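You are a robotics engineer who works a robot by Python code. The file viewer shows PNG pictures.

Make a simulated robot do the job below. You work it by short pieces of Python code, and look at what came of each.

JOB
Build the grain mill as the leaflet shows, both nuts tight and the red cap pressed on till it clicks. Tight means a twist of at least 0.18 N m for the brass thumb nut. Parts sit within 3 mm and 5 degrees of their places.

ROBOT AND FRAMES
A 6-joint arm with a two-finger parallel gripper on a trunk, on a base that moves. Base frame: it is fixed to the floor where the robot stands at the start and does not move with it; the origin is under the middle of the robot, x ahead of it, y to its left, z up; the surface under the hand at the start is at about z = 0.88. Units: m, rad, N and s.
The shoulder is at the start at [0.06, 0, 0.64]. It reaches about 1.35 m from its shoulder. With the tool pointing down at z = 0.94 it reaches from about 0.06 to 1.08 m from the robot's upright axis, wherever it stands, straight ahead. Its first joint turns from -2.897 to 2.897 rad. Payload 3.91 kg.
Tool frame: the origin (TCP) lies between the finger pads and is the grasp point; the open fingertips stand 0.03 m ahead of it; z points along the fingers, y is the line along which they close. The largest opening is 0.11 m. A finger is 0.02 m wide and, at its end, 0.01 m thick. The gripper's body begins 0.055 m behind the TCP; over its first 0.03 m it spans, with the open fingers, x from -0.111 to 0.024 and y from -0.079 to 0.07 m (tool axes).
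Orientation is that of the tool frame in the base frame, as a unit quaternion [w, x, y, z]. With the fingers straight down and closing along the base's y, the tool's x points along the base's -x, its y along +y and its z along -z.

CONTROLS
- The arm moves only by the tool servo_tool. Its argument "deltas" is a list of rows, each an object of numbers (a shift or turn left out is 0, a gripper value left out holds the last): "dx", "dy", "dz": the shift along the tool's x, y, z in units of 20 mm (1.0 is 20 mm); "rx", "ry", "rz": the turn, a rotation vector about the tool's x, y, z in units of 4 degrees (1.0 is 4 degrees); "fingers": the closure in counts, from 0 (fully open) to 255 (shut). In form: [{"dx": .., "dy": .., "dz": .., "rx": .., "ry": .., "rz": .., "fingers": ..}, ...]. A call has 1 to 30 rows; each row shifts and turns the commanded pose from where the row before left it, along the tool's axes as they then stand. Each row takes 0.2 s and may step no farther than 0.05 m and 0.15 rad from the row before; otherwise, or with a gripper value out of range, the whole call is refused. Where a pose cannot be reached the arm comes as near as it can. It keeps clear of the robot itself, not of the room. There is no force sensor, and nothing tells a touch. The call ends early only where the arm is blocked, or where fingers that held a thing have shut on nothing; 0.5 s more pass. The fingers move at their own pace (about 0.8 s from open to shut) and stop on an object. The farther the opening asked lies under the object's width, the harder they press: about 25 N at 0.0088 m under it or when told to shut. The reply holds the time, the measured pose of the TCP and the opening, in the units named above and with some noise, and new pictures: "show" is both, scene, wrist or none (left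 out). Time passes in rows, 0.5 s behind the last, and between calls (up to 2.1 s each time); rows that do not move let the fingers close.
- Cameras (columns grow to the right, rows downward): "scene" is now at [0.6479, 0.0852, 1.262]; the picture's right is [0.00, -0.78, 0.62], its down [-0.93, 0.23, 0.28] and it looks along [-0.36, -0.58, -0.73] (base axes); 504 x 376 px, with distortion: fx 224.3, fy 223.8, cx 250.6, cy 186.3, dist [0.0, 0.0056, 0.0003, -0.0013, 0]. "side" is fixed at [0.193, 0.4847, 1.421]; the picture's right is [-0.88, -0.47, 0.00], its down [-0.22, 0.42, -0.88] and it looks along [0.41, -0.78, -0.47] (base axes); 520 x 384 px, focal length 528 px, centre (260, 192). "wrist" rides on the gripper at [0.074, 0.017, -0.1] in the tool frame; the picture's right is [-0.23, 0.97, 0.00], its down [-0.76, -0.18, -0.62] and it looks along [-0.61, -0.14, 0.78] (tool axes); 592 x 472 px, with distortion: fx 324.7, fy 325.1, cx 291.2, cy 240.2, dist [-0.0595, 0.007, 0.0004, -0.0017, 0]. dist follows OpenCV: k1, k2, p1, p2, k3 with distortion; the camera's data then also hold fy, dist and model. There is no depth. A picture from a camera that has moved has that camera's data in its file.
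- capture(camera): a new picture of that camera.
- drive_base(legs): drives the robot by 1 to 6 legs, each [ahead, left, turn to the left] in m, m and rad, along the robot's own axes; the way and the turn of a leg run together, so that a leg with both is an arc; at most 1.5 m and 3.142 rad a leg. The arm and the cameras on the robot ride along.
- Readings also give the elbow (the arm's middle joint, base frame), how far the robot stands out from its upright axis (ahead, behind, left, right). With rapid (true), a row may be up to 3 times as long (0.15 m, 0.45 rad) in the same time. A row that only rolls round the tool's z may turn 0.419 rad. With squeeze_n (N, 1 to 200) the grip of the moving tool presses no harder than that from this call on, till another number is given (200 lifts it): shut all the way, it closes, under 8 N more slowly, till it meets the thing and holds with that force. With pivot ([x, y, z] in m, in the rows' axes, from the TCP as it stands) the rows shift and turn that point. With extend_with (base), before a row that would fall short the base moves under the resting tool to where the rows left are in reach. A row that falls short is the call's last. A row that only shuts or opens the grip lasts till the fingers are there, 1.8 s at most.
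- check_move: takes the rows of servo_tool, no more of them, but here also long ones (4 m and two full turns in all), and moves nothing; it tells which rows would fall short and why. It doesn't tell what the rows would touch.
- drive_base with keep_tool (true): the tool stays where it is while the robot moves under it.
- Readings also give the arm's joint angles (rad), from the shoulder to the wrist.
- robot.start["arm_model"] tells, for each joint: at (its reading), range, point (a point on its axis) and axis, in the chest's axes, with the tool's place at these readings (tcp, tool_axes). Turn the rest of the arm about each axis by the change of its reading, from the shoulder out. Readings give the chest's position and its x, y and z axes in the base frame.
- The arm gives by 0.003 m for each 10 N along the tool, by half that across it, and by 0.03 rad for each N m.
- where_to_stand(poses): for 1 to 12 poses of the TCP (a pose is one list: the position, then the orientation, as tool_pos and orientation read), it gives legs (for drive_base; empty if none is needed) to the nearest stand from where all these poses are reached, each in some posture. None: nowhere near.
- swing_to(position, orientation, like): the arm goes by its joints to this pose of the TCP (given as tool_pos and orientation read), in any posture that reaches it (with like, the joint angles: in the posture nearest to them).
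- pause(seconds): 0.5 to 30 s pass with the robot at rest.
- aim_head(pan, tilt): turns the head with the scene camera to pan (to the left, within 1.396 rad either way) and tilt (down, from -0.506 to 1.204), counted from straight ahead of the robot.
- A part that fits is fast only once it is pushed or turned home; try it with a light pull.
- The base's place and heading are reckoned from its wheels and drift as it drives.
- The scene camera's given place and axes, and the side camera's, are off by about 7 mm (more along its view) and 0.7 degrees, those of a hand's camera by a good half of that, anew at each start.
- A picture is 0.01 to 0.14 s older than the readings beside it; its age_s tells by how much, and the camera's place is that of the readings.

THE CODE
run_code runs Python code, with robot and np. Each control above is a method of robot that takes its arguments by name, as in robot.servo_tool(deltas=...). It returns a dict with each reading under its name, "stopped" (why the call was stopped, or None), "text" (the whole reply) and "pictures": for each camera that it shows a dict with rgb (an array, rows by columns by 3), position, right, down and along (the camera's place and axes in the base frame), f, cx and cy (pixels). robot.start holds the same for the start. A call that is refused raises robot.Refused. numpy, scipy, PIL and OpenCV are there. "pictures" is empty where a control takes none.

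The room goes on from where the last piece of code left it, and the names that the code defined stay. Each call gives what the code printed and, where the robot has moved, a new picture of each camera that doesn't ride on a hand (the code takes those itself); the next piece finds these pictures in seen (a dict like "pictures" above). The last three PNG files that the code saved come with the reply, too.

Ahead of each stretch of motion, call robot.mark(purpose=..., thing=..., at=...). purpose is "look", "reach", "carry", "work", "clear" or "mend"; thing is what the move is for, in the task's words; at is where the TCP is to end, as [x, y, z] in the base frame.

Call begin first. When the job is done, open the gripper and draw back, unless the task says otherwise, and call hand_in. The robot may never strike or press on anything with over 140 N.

Request:
begin()

```text
The code runs in /workdir/runs/start0.
clock: 0.0
tool_pos: [0.5756, 0.1476, 1.2112]
orientation: [0.0, 0.0, 1.0, 0.0]
opening: 0.11
joint angles: [-0.281, -0.052, 0.0, 1.368, 0.0, 1.826, 0.281]
elbow: [0.0757, 0.0046, 1.2342]
robot x, y, heading: [0.0004, -0.0005, 0.004]
stands out: [0.691, 0.305, 0.305, 0.305]
chest position: [0.0618, -0.0001, 0.6402]
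chest axes: [[1.0, 0.0, -0.0026], [0.0, 1.0, -0.0005], [0.0026, 0.0005, 1.0]]
head pan, tilt: [-0.672, 0.372]
at 0 s; pictures: scene, side
```

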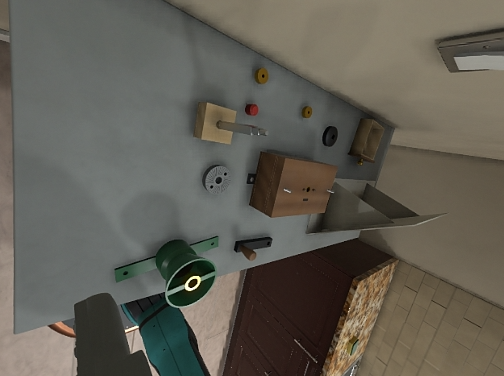

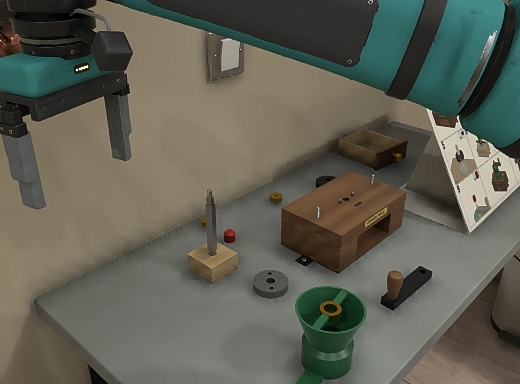

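```python
import json, os
from PIL import Image
print(os.getcwd(), os.listdir('.'))
for k,v in robot.start.items():
    if k=='pictures':
        for c,p in v.items():
            print(c,{kk:(vv if kk!='rgb' else vv.shape) for kk,vv in p.items()})
    else: print(k,v)
print([m for m in dir(robot) if not m.startswith('_')])
def save(p,name,scale=2,crop=None):
    im=Image.fromarray(p['rgb'] if isinstance(p,dict) else p)
    if crop: im=im.crop(crop)
    im=im.resize((int(im.width*scale),int(im.height*scale)),Image.LANCZOS)
    im.save(name)
w=robot.capture(camera='wrist'); print(w['text'])
save(w['pictures']['wrist'],'w.png',2)
save(robot.start['pictures']['scene'],'sc.png',3)
save(robot.start['pictures']['side'],'si.png',3)
```

```text
/workdir/runs/start0 ['now.json', '.link', '.new', '.mark', '.shown', 'printed.txt', 'pics']
stopped None
text clock: 0.0
tool_pos: [0.5756, 0.1476, 1.2112]
orientation: [0.0, 0.0, 1.0, 0.0]
opening: 0.11
joint angles: [-0.281, -0.052, 0.0, 1.368, 0.0, 1.826, 0.281]
elbow: [0.0757, 0.0046, 1.2342]
robot x, y, heading: [0.0004, -0.0005, 0.004]
stands out: [0.691, 0.305, 0.305, 0.305]
chest position: [0.0618, -0.0001, 0.6402]
chest axes: [[1.0, 0.0, -0.0026], [0.0, 1.0, -0.0005], [0.0026, 0.0005, 1.0]]
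head pan, tilt: [-0.672, 0.372]
clock 0.0
tool_pos [0.5756, 0.1476, 1.2112]
orientation [0.0, 0.0, 1.0, 0.0]
opening 0.11
joint angles [-0.281, -0.052, 0.0, 1.368, 0.0, 1.826, 0.281]
elbow [0.0757, 0.0046, 1.2342]
robot x, y, heading [0.0004, -0.0005, 0.004]
stands out [0.691, 0.305, 0.305, 0.305]
chest position [0.0618, -0.0001, 0.6402]
chest axes [[1.0, 0.0, -0.0026], [0.0, 1.0, -0.0005], [0.0026, 0.0005, 1.0]]
head pan, tilt [-0.672, 0.372]
scene {'position': array([0.6479, 0.0852, 1.262 ]), 'right': array([ 6.000e-04, -7.822e-01,  6.231e-01]), 'down': array([-0.9316,  0.2261,  0.2846]), 'along': array([-0.3635, -0.5806, -0.7285]), 'f': 224.3, 'cx': 250.6, 'cy': 186.3, 'fy': 223.8, 'dist': array([ 0.    ,  0.0056,  0.0003, -0.0013,  0.    ]), 'model': 'radial', 'age_s': 0.029, 'rgb': (376, 504, 3)}
wrist {'position': array([0.5014, 0.1641, 1.3115]), 'right': array([2.273e-01, 9.738e-01, 8.000e-04]), 'down': array([ 0.7622, -0.1785,  0.6222]), 'along': array([ 0.606 , -0.1409, -0.7829]), 'f': 324.7, 'cx': 291.2, 'cy': 240.2, 'fy': 325.1, 'dist': array([-0.0595,  0.007 ,  0.0004, -0.0017,  0.    ]), 'model': 'radial', 'age_s': 0.014, 'rgb': (472, 592, 3)}
side {'position': array([0.193 , 0.4847, 1.421 ]), 'right': array([-0.8827, -0.4699,  0.    ]), 'down': array([-0.223 ,  0.4189, -0.8803]), 'along': array([ 0.4136, -0.777 , -0.4745]), 'f': 527.5, 'cx': 260.0, 'cy': 192.0, 'age_s': 0.065, 'rgb': (384, 520, 3)}
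arm_model {'at': [-0.2803, -0.05288, 0.0, 1.36764, -0.00052, 1.82527, 0.28013], 'range': [[-2.86234, 2.86234], [-1.46608, 2.05949], [0.0, 0.0], [0.03491, 2.56563], [-2.86234, 2.86234], [-2.00713, 2.00713], [-3.00197, 3.00197]], 'point': [[-0.0013, -0.0002, -0.1493], [-0.0017, -0.0003, 0.0007], [-0.0112, -0.003, 0.1782], [0.011, 0.0035, 0.5951], [0.1623, 0.0471, 0.6846], [0.508, 0.1466, 0.7798], [0.5083, 0.1467, 0.7098]], 'axis': [[0.0026, 0.0005, -1.0], [-0.2766, 0.961, -0.0003], [0.0, 0.0, 0.0], [-0.2766, 0.961, -0.0003], [0.929, 0.2675, 0.2558], [-0.2765, 0.961, -0.0008], [0.0042, 0.0004, -1.0]], 'slides': [False, False, False, False, False, False, False], 'tcp': [0.5089, 0.1467, 0.5748], 'tool_axes': [[-1.0, 0.0, -0.0042], [0.0, 1.0, 0.0004], [0.0042, 0.0004, -1.0]]}
['Refused', 'start']
taken
at 0 s; pictures: w.png, sc.png, si.png
```

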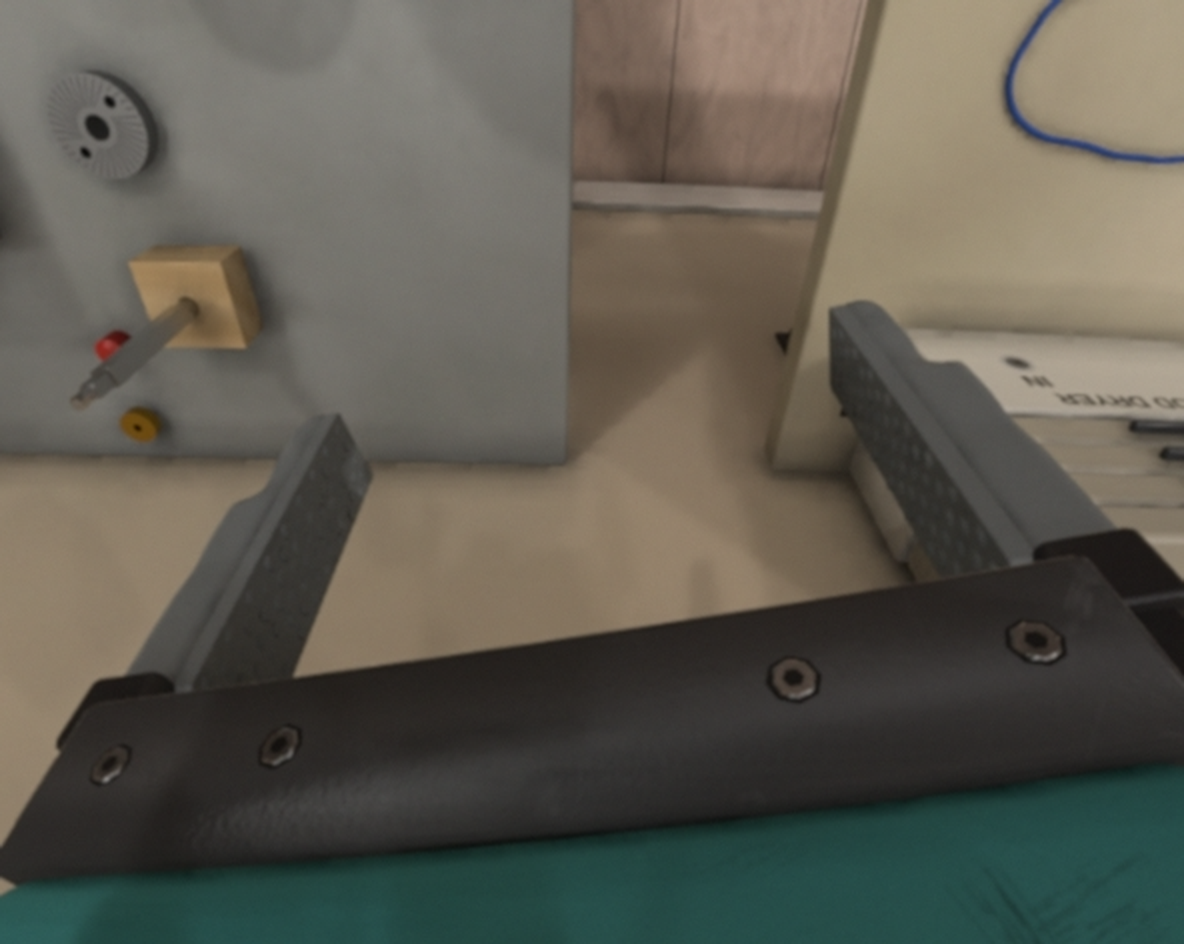

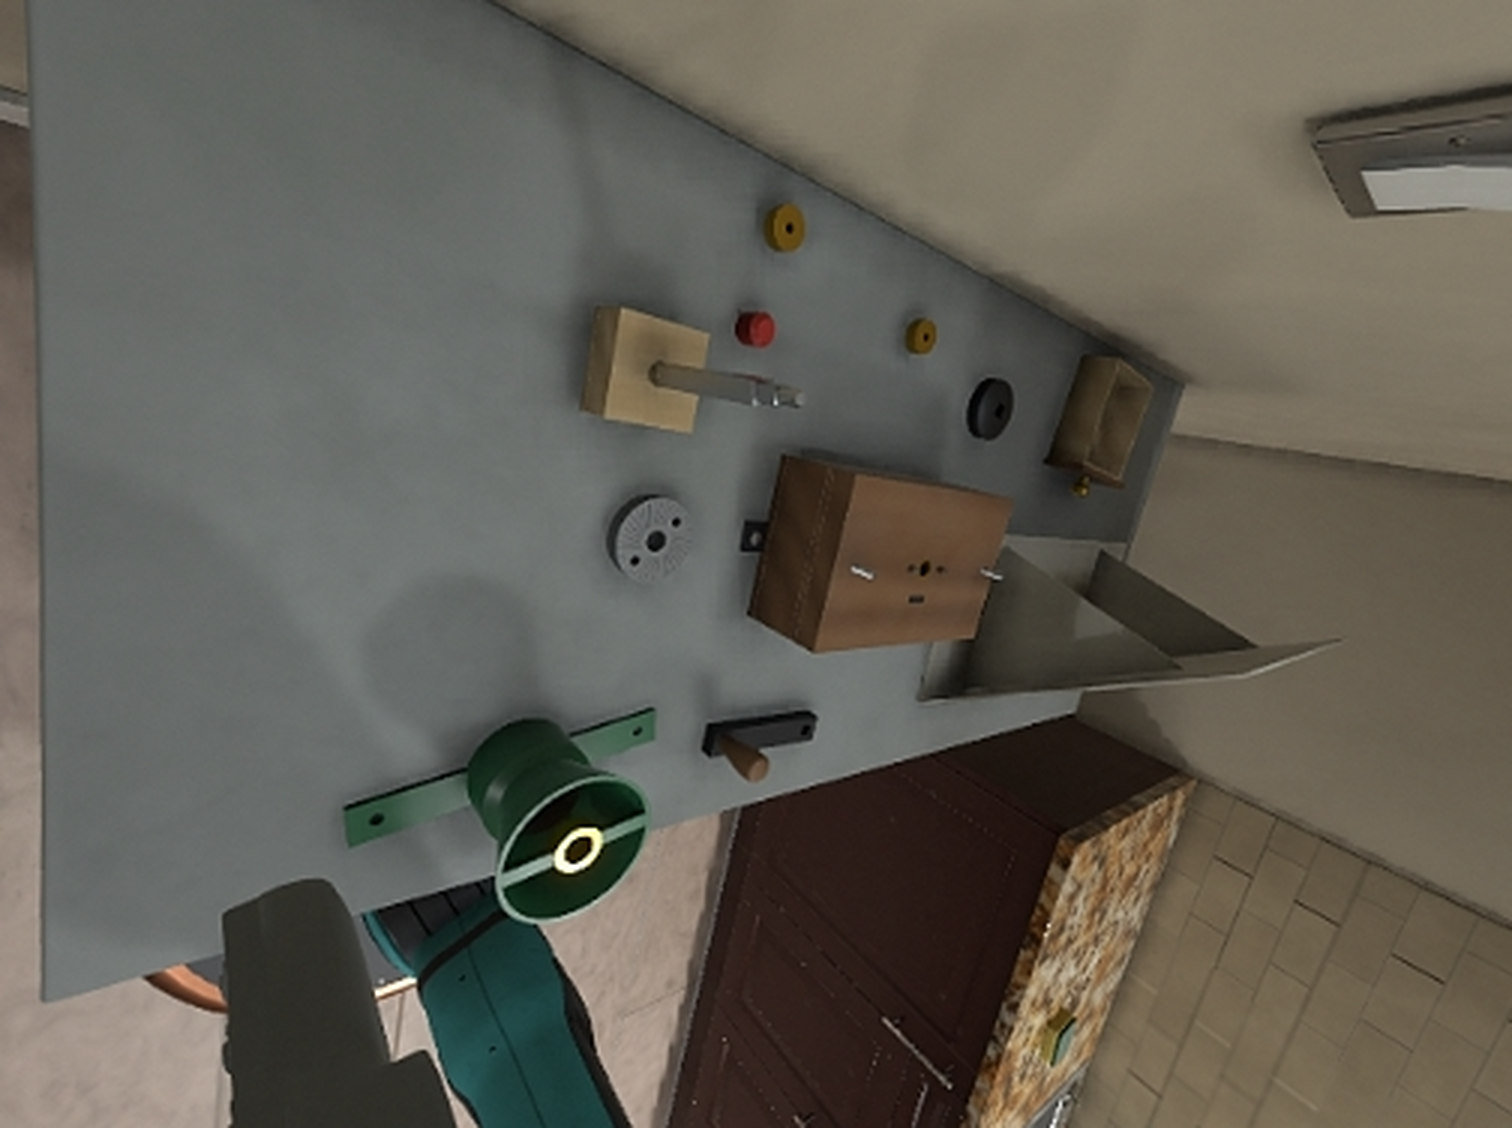

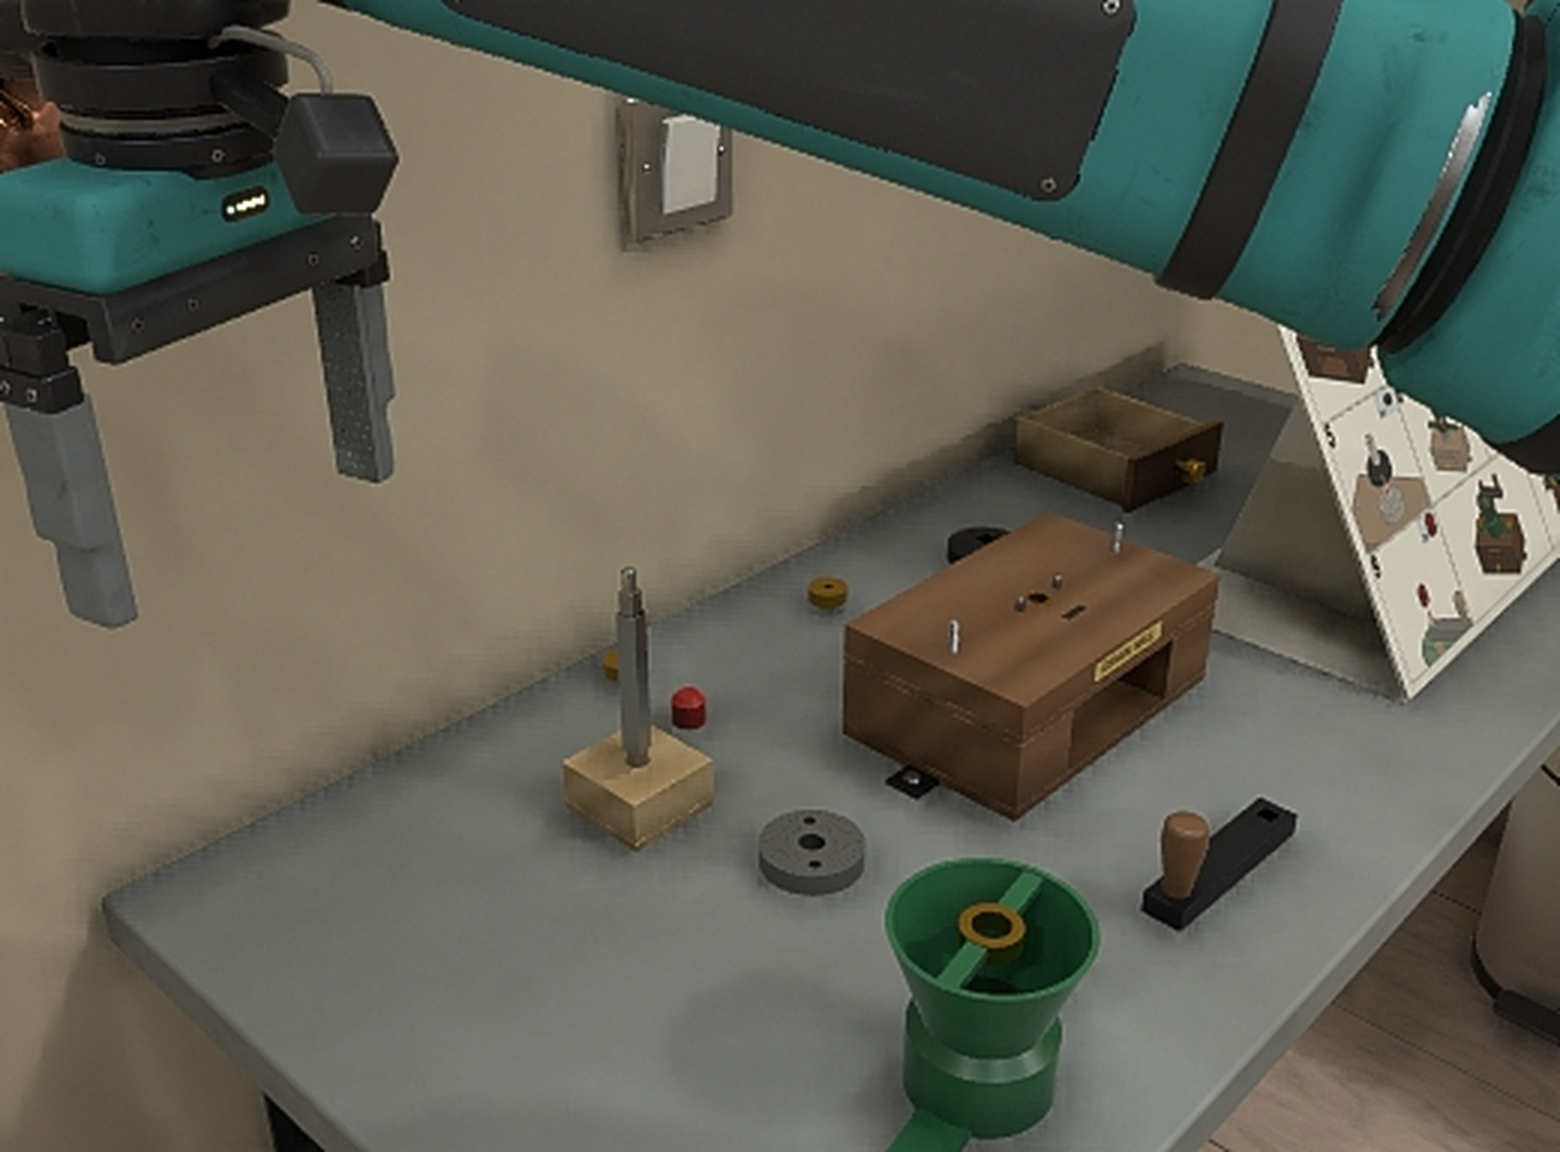

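```python
import cv2
from scipy.spatial.transform import Rotation as R
def K_of(p):
    return np.array([[p['f'],0,p['cx']],[0,p.get('fy',p['f']),p['cy']],[0,0,1.]]), np.array(p.get('dist',np.zeros(5)),float)
def Rc(p): 
    M=np.stack([p['right'],p['down'],p['along']],1).astype(float)
    u,s,vt=np.linalg.svd(M); return u@vt
def ray(p,uv):
    K,D=K_of(p)
    n=cv2.undistortPoints(np.array(uv,float).reshape(-1,1,2),K,D).reshape(-1,2)
    d=np.c_[n,np.ones(len(n))]@Rc(p).T
    d/=np.linalg.norm(d,axis=1,keepdims=True)
    return d[0] if np.ndim(uv)==1 else d
def onz(p,uv,z):
    d=ray(p,uv); o=np.array(p['position'])
    t=(z-o[2])/d[...,2]
    return o+d*np.asarray(t)[...,None]
def proj(p,X):
    K,D=K_of(p); X=np.array(X,float)
    c=(X.reshape(-1,3)-p['position'])@Rc(p)
    uv,_=cv2.projectPoints(c,np.zeros(3),np.zeros(3),K,D)
    uv=uv.reshape(-1,2)
    return uv[0] if X.ndim==1 else uv
def tri(obs):
    A=np.zeros((3,3));b=np.zeros(3)
    for p,uv in obs:
        d=ray(p,uv);M=np.eye(3)-np.outer(d,d);A+=M;b+=M@p['position']
    X=np.linalg.solve(A,b)
    return X,[np.round(proj(p,X)-uv,1) for p,uv in obs]
np.set_printoptions(precision=4,suppress=True,linewidth=160)
S0=robot.start['pictures']['scene'];D0=robot.start['pictures']['side'];W0=w['pictures']['wrist']
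def s3(u,v): return ((u+.5)/3-.5,(v+.5)/3-.5)
def s2(u,v): return ((u+.5)/2-.5,(v+.5)/2-.5)
print('grey',tri([(S0,s3(656,541)),(D0,s3(812,842)),(W0,s2(97,127))]))
print('shaft top',tri([(S0,s3(800,400)),(D0,s3(628,570)),(W0,s2(78,402))]))
print('shaft foot',tri([(S0,s3(660,375)),(D0,s3(637,760)),(W0,s2(186,308))]))
print('cap',tri([(S0,s3(762,329)),(D0,s3(689,696))]))
print('nut1',tri([(S0,s3(789,228)),(W0,s2(137,427))]))
print('nut2',tri([(S0,s3(925,337)),(D0,s3(828,586))]))
print('centre hole',tri([(S0,s3(925,568)),(D0,s3(1038,598))]))
print('stud L top',tri([(S0,s3(871,576)),(D0,s3(954,622))]))
print('stud R top',tri([(S0,s3(1001,577)),(D0,s3(1119,524))]))
print('hopper ring',tri([(S0,s3(578,849)),(D0,s3(992,925))]))
print('crank hole',tri([(S0,s3(806,732)),(D0,s3(1268,814))]))
print('knob top',tri([(S0,s3(757,768)),(D0,s3(1186,822))]))
print('drawer knob',tri([(S0,s3(1081,488)),(D0,s3(1194,471))]))
print('leaflet corner',tri([(S0,s3(921,699)),(D0,s3(1408,699))]))
print('dark',onz(S0,s3(999,411),0.893))
print('leaflet top corners',ray(S0,s3(1342,638)))
for n,uv in dict(a=(45,1000),b=(1078,715),c=(1183,385),d=(490,0)).items(): print(n,onz(S0,s3(*uv),0.88))
```

```text
grey (array([ 0.4982, -0.1272,  0.8929]), [array([ 0.1, -0.5]), array([ 0.9, -1.4]), array([ 2.3, -1.1])])
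shaft top (array([ 0.6059, -0.1233,  1.0337]), [array([-0.3, -0.7]), array([ 0.7, -1.4]), array([ 1.6, -1.4])])
shaft foot (array([ 0.6073, -0.1253,  0.9122]), [array([ 0.4, -0.8]), array([ 1. , -1.5]), array([ 2.3, -1.7])])
cap (array([ 0.6288, -0.2143,  0.8952]), [array([-0.2, -0.1]), array([ 0.2, -0.2])])
nut1 (array([ 0.6903, -0.2372,  0.8966]), [array([0.4, 0.1]), array([ 0.5, -0.2])])
nut2 (array([ 0.6187, -0.387 ,  0.8935]), [array([-0.9, -0.2]), array([ 0.5, -0.9])])
centre hole (array([ 0.4485, -0.3286,  0.9579]), [array([-1.2, -0.3]), array([ 0.6, -1.5])])
stud L top (array([ 0.4696, -0.2439,  0.9771]), [array([-0.8, -0.2]), array([ 0.5, -0.9])])
stud R top (array([ 0.4258, -0.4098,  0.9774]), [array([-1.1, -0.2]), array([ 0.4, -1.4])])
hopper ring (array([ 0.3592, -0.0203,  0.9709]), [array([-0.6, -0.2]), array([ 0.5, -0.6])])
crank hole (array([ 0.2868, -0.2643,  0.8957]), [array([-1. , -0.4]), array([ 0.8, -1.5])])
knob top (array([ 0.3146, -0.1779,  0.9359]), [array([-0.4, -0.1]), array([ 0.3, -0.5])])
drawer knob (array([ 0.4422, -0.6843,  0.9024]), [array([-1.4, -0.2]), array([ 0.5, -1.9])])
leaflet corner (array([ 0.2393, -0.4493,  0.8811]), [array([-1.1, -0.3]), array([ 0.7, -1.8])])
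dark [ 0.5454 -0.5157  0.893 ]
leaflet top corners [-0.353  -0.9288 -0.1124]
a [0.3379 0.2053 0.88  ]
b [ 0.0361 -0.874   0.88  ]
c [ 0.5342 -0.9936  0.88  ]
d [ 0.7777 -0.0621  0.88  ]
at 0 s; pictures: none, as the robot has not moved
```

```python
n=np.cross(ray(D0,s3(1408,699)),ray(D0,s3(1280,325)))
d=ray(S0,s3(1342,638));t=n@(D0['position']-S0['position'])/(n@d);TL=S0['position']+t*d;print('TL',TL)
print('bottom edge',onz(D0,s3(1408,699),0.881),onz(D0,s3(1559,560),0.881))
print('foot back',onz(D0,s3(1215,632),0.881), onz(S0,s3(1128,543),0.881), onz(S0,s3(1010,535),0.881))
print('TR',onz(S0,s3(1250,675),TL[2]))
print('scene cam in side',proj(D0,S0['position'])*3, proj(D0,W0['position'])*3)
print('table', onz(D0,s3(105,900),0.88),onz(D0,s3(1180,365),0.88),onz(D0,s3(1559,705),0.88),onz(D0,s3(1160,1150),0.88))
print('drawer', [onz(D0,s3(*uv),0.88) for uv in [(1017,462),(1128,508),(1218,470)]])
save(S0,'a.png',6,(280,100,460,260)); save(D0,'b.png',8,(400,90,520,250)); save(D0,'c.png',6,(0,0,160,220))
```

```text
TL [ 0.4185 -0.5185  1.1889]
bottom edge [ 0.2395 -0.4421  0.881 ] [ 0.1722 -0.691   0.881 ]
foot back [ 0.3681 -0.4682  0.881 ] [ 0.3142 -0.9202  0.881 ] [ 0.3978 -0.5909  0.881 ]
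TR [ 0.4735 -0.2886  1.1889]
scene cam in side [190.5085 220.882 ] [331.1182 182.1791]
table [0.8093 0.0788 0.88  ] [ 0.5282 -0.959   0.88  ] [ 0.1549 -0.481   0.88  ] [ 0.2758 -0.0185  0.88  ]
drawer [array([ 0.5859, -0.6717,  0.88  ]), array([ 0.478 , -0.6296,  0.88  ]), array([ 0.4341, -0.7343,  0.88  ])]
at 0 s; pictures: a.png, b.png, c.png
```

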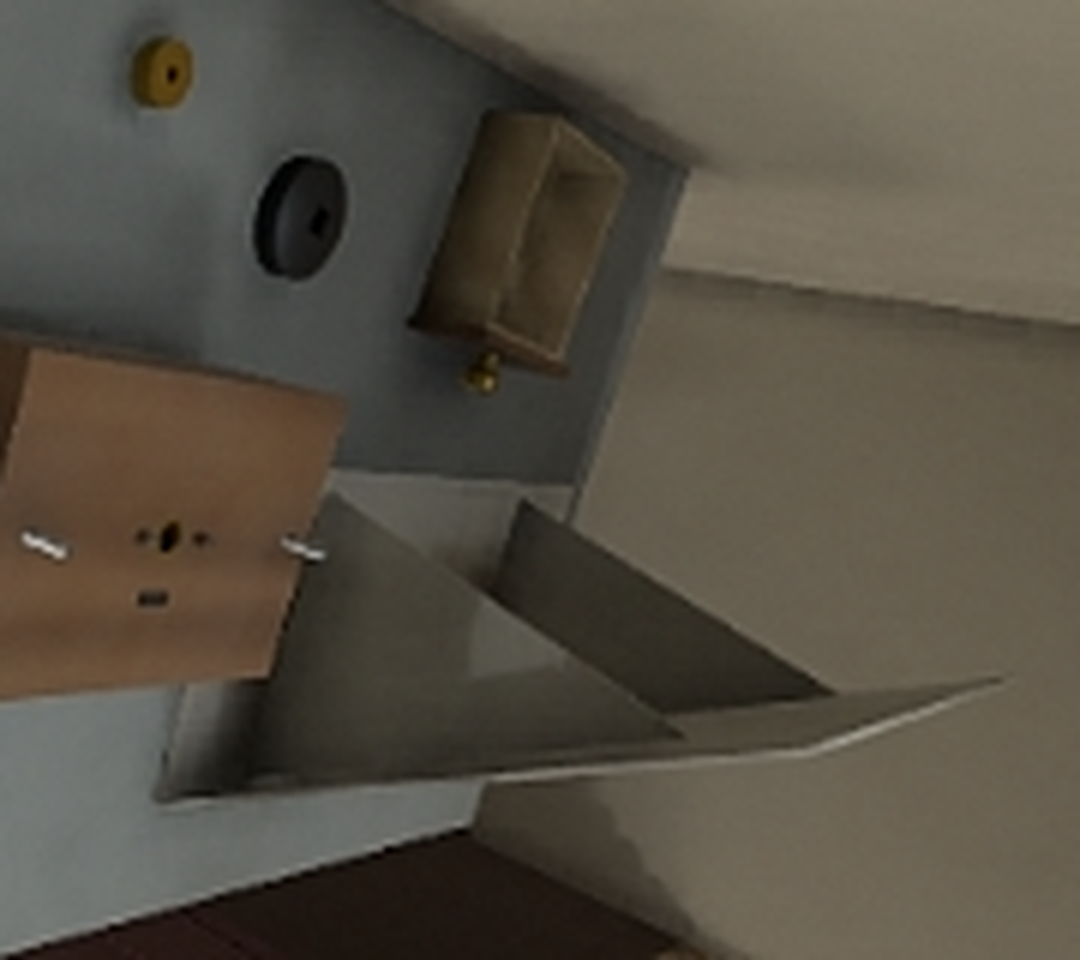

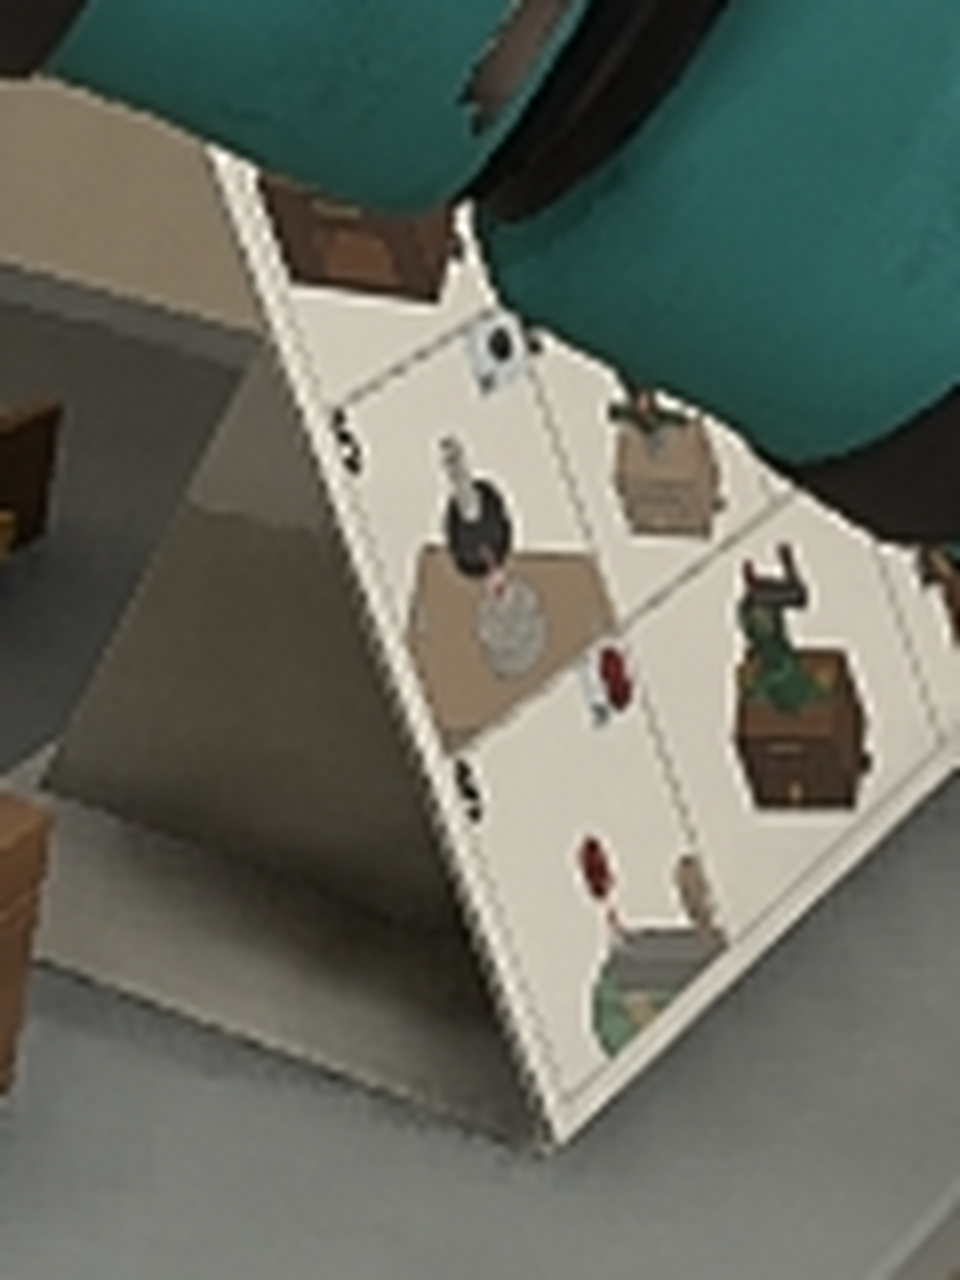

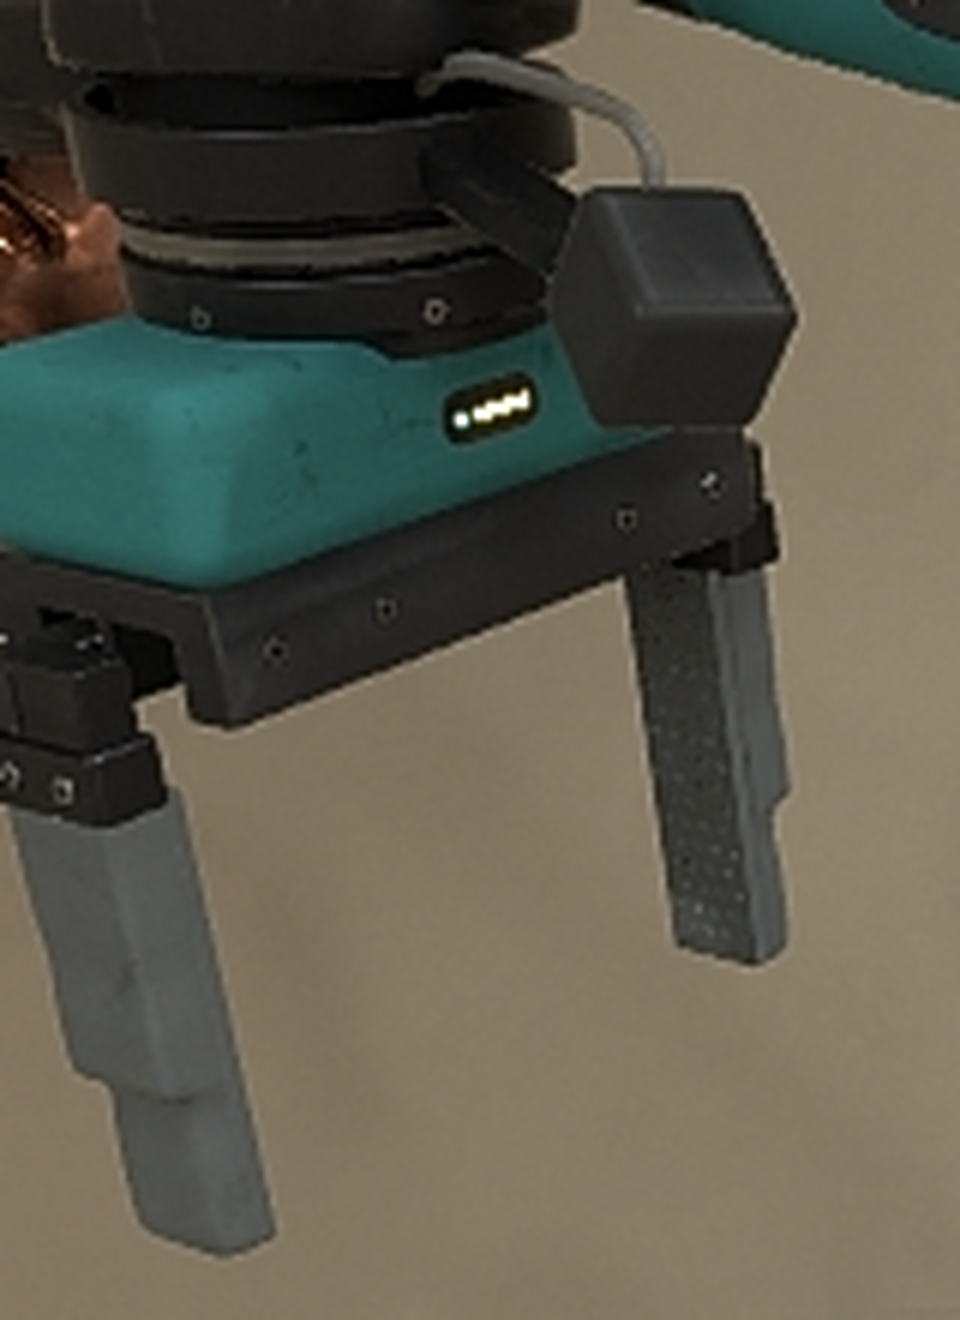

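```python
from scipy.spatial.transform import Slerp
from scipy.optimize import least_squares
AM=robot.start['arm_model']
CH_P=np.array(robot.start['chest position']);CH_R=np.array(robot.start['chest axes']).T
def fk(q,allpts=False):
    Rm=np.eye(3);t=np.zeros(3);pts=[]
    for i in range(7):
        a=np.array(AM['axis'][i]);p=np.array(AM['point'][i])
        pts.append(CH_P+CH_R@(Rm@p+t))
        if np.linalg.norm(a)<.5: continue
        Ri=R.from_rotvec(a/np.linalg.norm(a)*(q[i]-AM['at'][i])).as_matrix()
        t=Rm@(p-Ri@p)+t;Rm=Rm@Ri
    P=CH_P+CH_R@(Rm@np.array(AM['tcp'])+t);Rt=R.from_matrix(CH_R@Rm@np.array(AM['tool_axes']).T)
    return (P,Rt,np.array(pts)) if allpts else (P,Rt)
def ik(P,Rt,q0):
    idx=[0,1,3,4,5,6]
    def f(x):
        q=np.zeros(7);q[idx]=x;p,r=fk(q);return np.r_[p-P,0.3*(r*Rt.inv()).as_rotvec()]
    s=least_squares(f,np.array(q0)[idx]);q=np.zeros(7);q[idx]=s.x;return q
def Q(o): return R.from_quat([o[1],o[2],o[3],o[0]])
def toq(r): x=r.as_quat();return [x[3],x[0],x[1],x[2]]
R0=Q([0,0,1,0])
def down(yaw,pitch=0,roll=0):
    # yaw about z (deg); pitch>0 : fingers lean forward (away from wrist camera side); roll>0: fingers lean to the left
    return R.from_euler('ZYX',[yaw,-pitch,roll],degrees=True)*R0
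def ypr(r):
    e=(r*R0.inv()).as_euler('ZYX',degrees=True);return np.array([e[0],-e[1],e[2]])
class St: pass
st=St();st.P=np.array(robot.start['tool_pos']);st.R=Q(robot.start['orientation']);st.f=0;st.last=robot.start
def cnt(op): return float(np.clip(255*(1-op/0.11),0,255))
def path(wps,v=0.04,w=0.12,blend=0.03,ease=True,P0=None,R0_=None):
    # wps: list of (pos, rot or None, fingers or None) -> list of poses, corners rounded, eased at both ends
    Ps=[st.P if P0 is None else P0];Rs=[st.R if R0_ is None else R0_];Fs=[st.f]
    for x in wps:
        Ps.append(np.array(x[0],float));Rs.append(x[1] if len(x)>1 and x[1] is not None else Rs[-1]);Fs.append(x[2] if len(x)>2 and x[2] is not None else Fs[-1])
    vs=v if np.ndim(v) else [v]*len(wps)
    T=[0]
    for i in range(len(wps)):
        T.append(T[-1]+max(np.linalg.norm(Ps[i+1]-Ps[i])/vs[i],(Rs[i+1]*Rs[i].inv()).magnitude()/w,1e-3))
    T=np.array(T);Ps=np.array(Ps);sl=Slerp(T,R.concatenate(Rs))
    def lin(t): return np.array([np.interp(t,T,Ps[:,k]) for k in range(3)])
    def pos(t):
        for i in range(1,len(T)-1):
            L0=np.linalg.norm(Ps[i]-Ps[i-1]);L1=np.linalg.norm(Ps[i+1]-Ps[i])
            if min(L0,L1)<1e-5 or blend<=0: continue
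            a=min(blend/L0,.5)*(T[i]-T[i-1]);b=min(blend/L1,.5)*(T[i+1]-T[i])
            if T[i]-a<t<T[i]+b:
                s=(t-T[i]+a)/(a+b);return (1-s)**2*lin(T[i]-a)+2*s*(1-s)*Ps[i]+s*s*lin(T[i]+b)
        return lin(t)
    if ease and T[-1]>1:
        n=int(np.ceil(T[-1]+1));wt=np.ones(n);wt[0]=wt[-1]=.5
    else:
        n=int(np.ceil(T[-1]-1e-9));wt=np.ones(n)
    ts=np.minimum(np.cumsum(wt)/wt.sum()*T[-1],T[-1])
    return [(pos(t),sl(t),float(np.interp(t,T,Fs))) for t in ts]
def rows_of(poses):
    P,Rt=st.P,st.R;rows=[];f0=st.f
    for p,r,f in poses:
        d=Rt.inv().apply(p-P)/0.02;a=np.degrees((Rt.inv()*r).as_rotvec())/4
        row=dict(dx=float(d[0]),dy=float(d[1]),dz=float(d[2]),rx=float(a[0]),ry=float(a[1]),rz=float(a[2]))
        if abs(f-f0)>1e-6: row['fingers']=float(f)
        rows.append(row);P,Rt,f0=p,r,f
    return rows
LOG=[]
def rep(r):
    st.last=r;LOG.append((r['clock'],st.P.copy(),st.R,np.array(r['tool_pos']),Q(r['orientation']),r['opening'],r['joint angles']))
    print('t',r['clock'],'pos',np.array(r['tool_pos']),'err mm',np.round((np.array(r['tool_pos'])-st.P)*1000,1),'ypr',np.round(ypr(Q(r['orientation'])),2),'rerr',np.round(np.degrees((Q(r['orientation'])*st.R.inv()).as_rotvec()),2),'open',r['opening'],'q',r['joint angles'],'STOP' if r['stopped'] else '',r['stopped'] or '')
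def run(poses,**kw):
    for i in range(0,len(poses),30):
        ch=poses[i:i+30];r=robot.servo_tool(deltas=rows_of(ch),**kw)
        st.P,st.R,st.f=ch[-1];rep(r)
        if r['stopped']:
            print(r['text']);raise RuntimeError('stopped')
    return r
def go(wps,v=0.04,w=0.12,blend=0.03,ease=True,**kw): return run(path(wps,v,w,blend,ease),**kw)
def chk(wps,**k):
    ps=path(wps,**k);print(len(ps),'rows');step=int(np.ceil(len(ps)/30));ps=ps[::-1][::step][::-1]
    print(robot.check_move(deltas=rows_of(ps))['text'])
    q=np.array(st.last['joint angles'])
    for p,r,f in ps: q=ik(p,r,q)
    print('q end',q,'elbow',fk(q,1)[2][3],'wrist',fk(q,1)[2][5])
PICS={}
def snap(name,cams=('wrist','scene','side'),n=4):
    out={}
    for c in cams:
        ps=[robot.capture(camera=c) for i in range(n)]
        pp=[x['pictures'][c] for x in ps];p=dict(pp[-1])
        p['rgbf']=np.mean([x['rgb'].astype(np.float32) for x in pp],0);p['rgb']=np.clip(p['rgbf']+.5,0,255).astype(np.uint8)
        for k in ('position','right','down','along'): p[k]=np.mean([x[k] for x in pp],0)
        p['cam']=c;p['P']=np.array(st.last['tool_pos']);p['R']=Q(st.last['orientation']);p['head']=st.last['head pan, tilt'];p['op']=st.last['opening'];p['name']=name
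        out[c]=p
    PICS.setdefault(name,{}).update(out);return out
print(fk(robot.start['joint angles'],1))
print(w.keys())
chk([([0.33,-0.22,1.19],down(-15)),([0.06,-0.60,1.17],down(-8,35))])
print('cabinet',onz(S0,s3(740,810),0),onz(S0,s3(665,1127),0))
a=snap('start')
for c in a: print(c,a[c]['position'],a[c]['along'])
```

```text
(array([0.5724, 0.1474, 1.2129]), Rotation.from_matrix(array([[-1.    ,  0.    , -0.0004],
                            [ 0.    ,  1.    , -0.0002],
                            [ 0.0004, -0.0002, -1.    ]])), array([[ 0.0601, -0.0004,  0.4909],
       [ 0.0601, -0.0004,  0.6409],
       [ 0.0512, -0.003 ,  0.8184],
       [ 0.0748,  0.0039,  1.2353],
       [ 0.2265,  0.0476,  1.3241],
       [ 0.5724,  0.1475,  1.418 ],
       [ 0.5724,  0.1475,  1.3479]]))
dict_keys(['stopped', 'text', 'taken', 'pictures'])
24 rows
every row is in reach
q end [ 1.7681  0.016   0.      1.4467  0.6149  1.6923 -1.5557] elbow [ 0.0492 -0.055   1.2328] wrist [-0.0565 -0.5835  1.3379]
cabinet [-0.7655 -0.8732  0.    ] [-1.8945 -0.5563  0.    ]
wrist [0.5014 0.1641 1.3115] [ 0.606  -0.1409 -0.7829]
scene [0.6479 0.0852 1.262 ] [-0.3635 -0.5806 -0.7285]
side [0.193  0.4847 1.421 ] [ 0.4136 -0.777  -0.4745]
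at 0 s; pictures: scene, side
```

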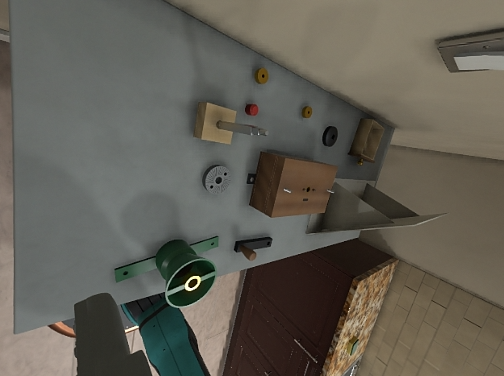

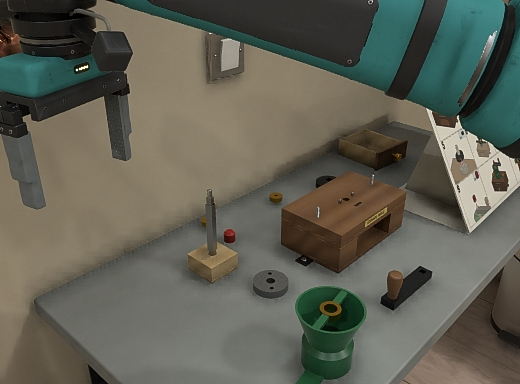

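```python
robot.mark(purpose='look',thing='leaflet',at=[0.06,-0.60,1.17])
r=go([([0.33,-0.21,1.19],down(-12))])
print(r['text'])
a=snap('over')
for c in a: print(c,a[c]['position'],a[c]['along'])
save(a['wrist'],'w.png',2.5);save(a['scene'],'sc.png',3);save(a['side'],'si.png',3)
```

```text
t 3.7 pos [ 0.3279 -0.2103  1.1906] err mm [-2.1 -0.3  0.6] ypr [-11.82  -0.02   0.23] rerr [ 0.23 -0.02  0.18] open 0.11 q [0.67, -0.379, 0.0, 1.682, 0.003, 1.838, -0.463]  
clock: 3.7
tool_pos: [0.3279, -0.2103, 1.1906]
orientation: [0.0, 0.103, 0.995, 0.002]
opening: 0.11
joint angles: [0.67, -0.379, 0.0, 1.682, 0.003, 1.838, -0.463]
elbow: [-0.0789, 0.1102, 1.2076]
joints allow a turn about the tool's z of: [3.142, -2.094]
robot x, y, heading: [0.0004, -0.0005, 0.004]
stands out: [0.441, 0.305, 0.305, 0.314]
chest position: [0.061, -0.0004, 0.6379]
chest axes: [[1.0, 0.0, -0.001], [0.0, 1.0, 0.0001], [0.001, -0.0001, 1.0]]
head pan, tilt: [-0.672, 0.372]
wrist [ 0.2592 -0.1803  1.2909] [ 0.5655 -0.259  -0.783 ]
scene [ 0.3857 -0.2867  1.2422] [-0.4738 -0.4916 -0.7307]
side [0.193  0.4847 1.421 ] [ 0.4136 -0.777  -0.4745]
at 4 s; pictures: scene, side, w.png, sc.png, si.png
```

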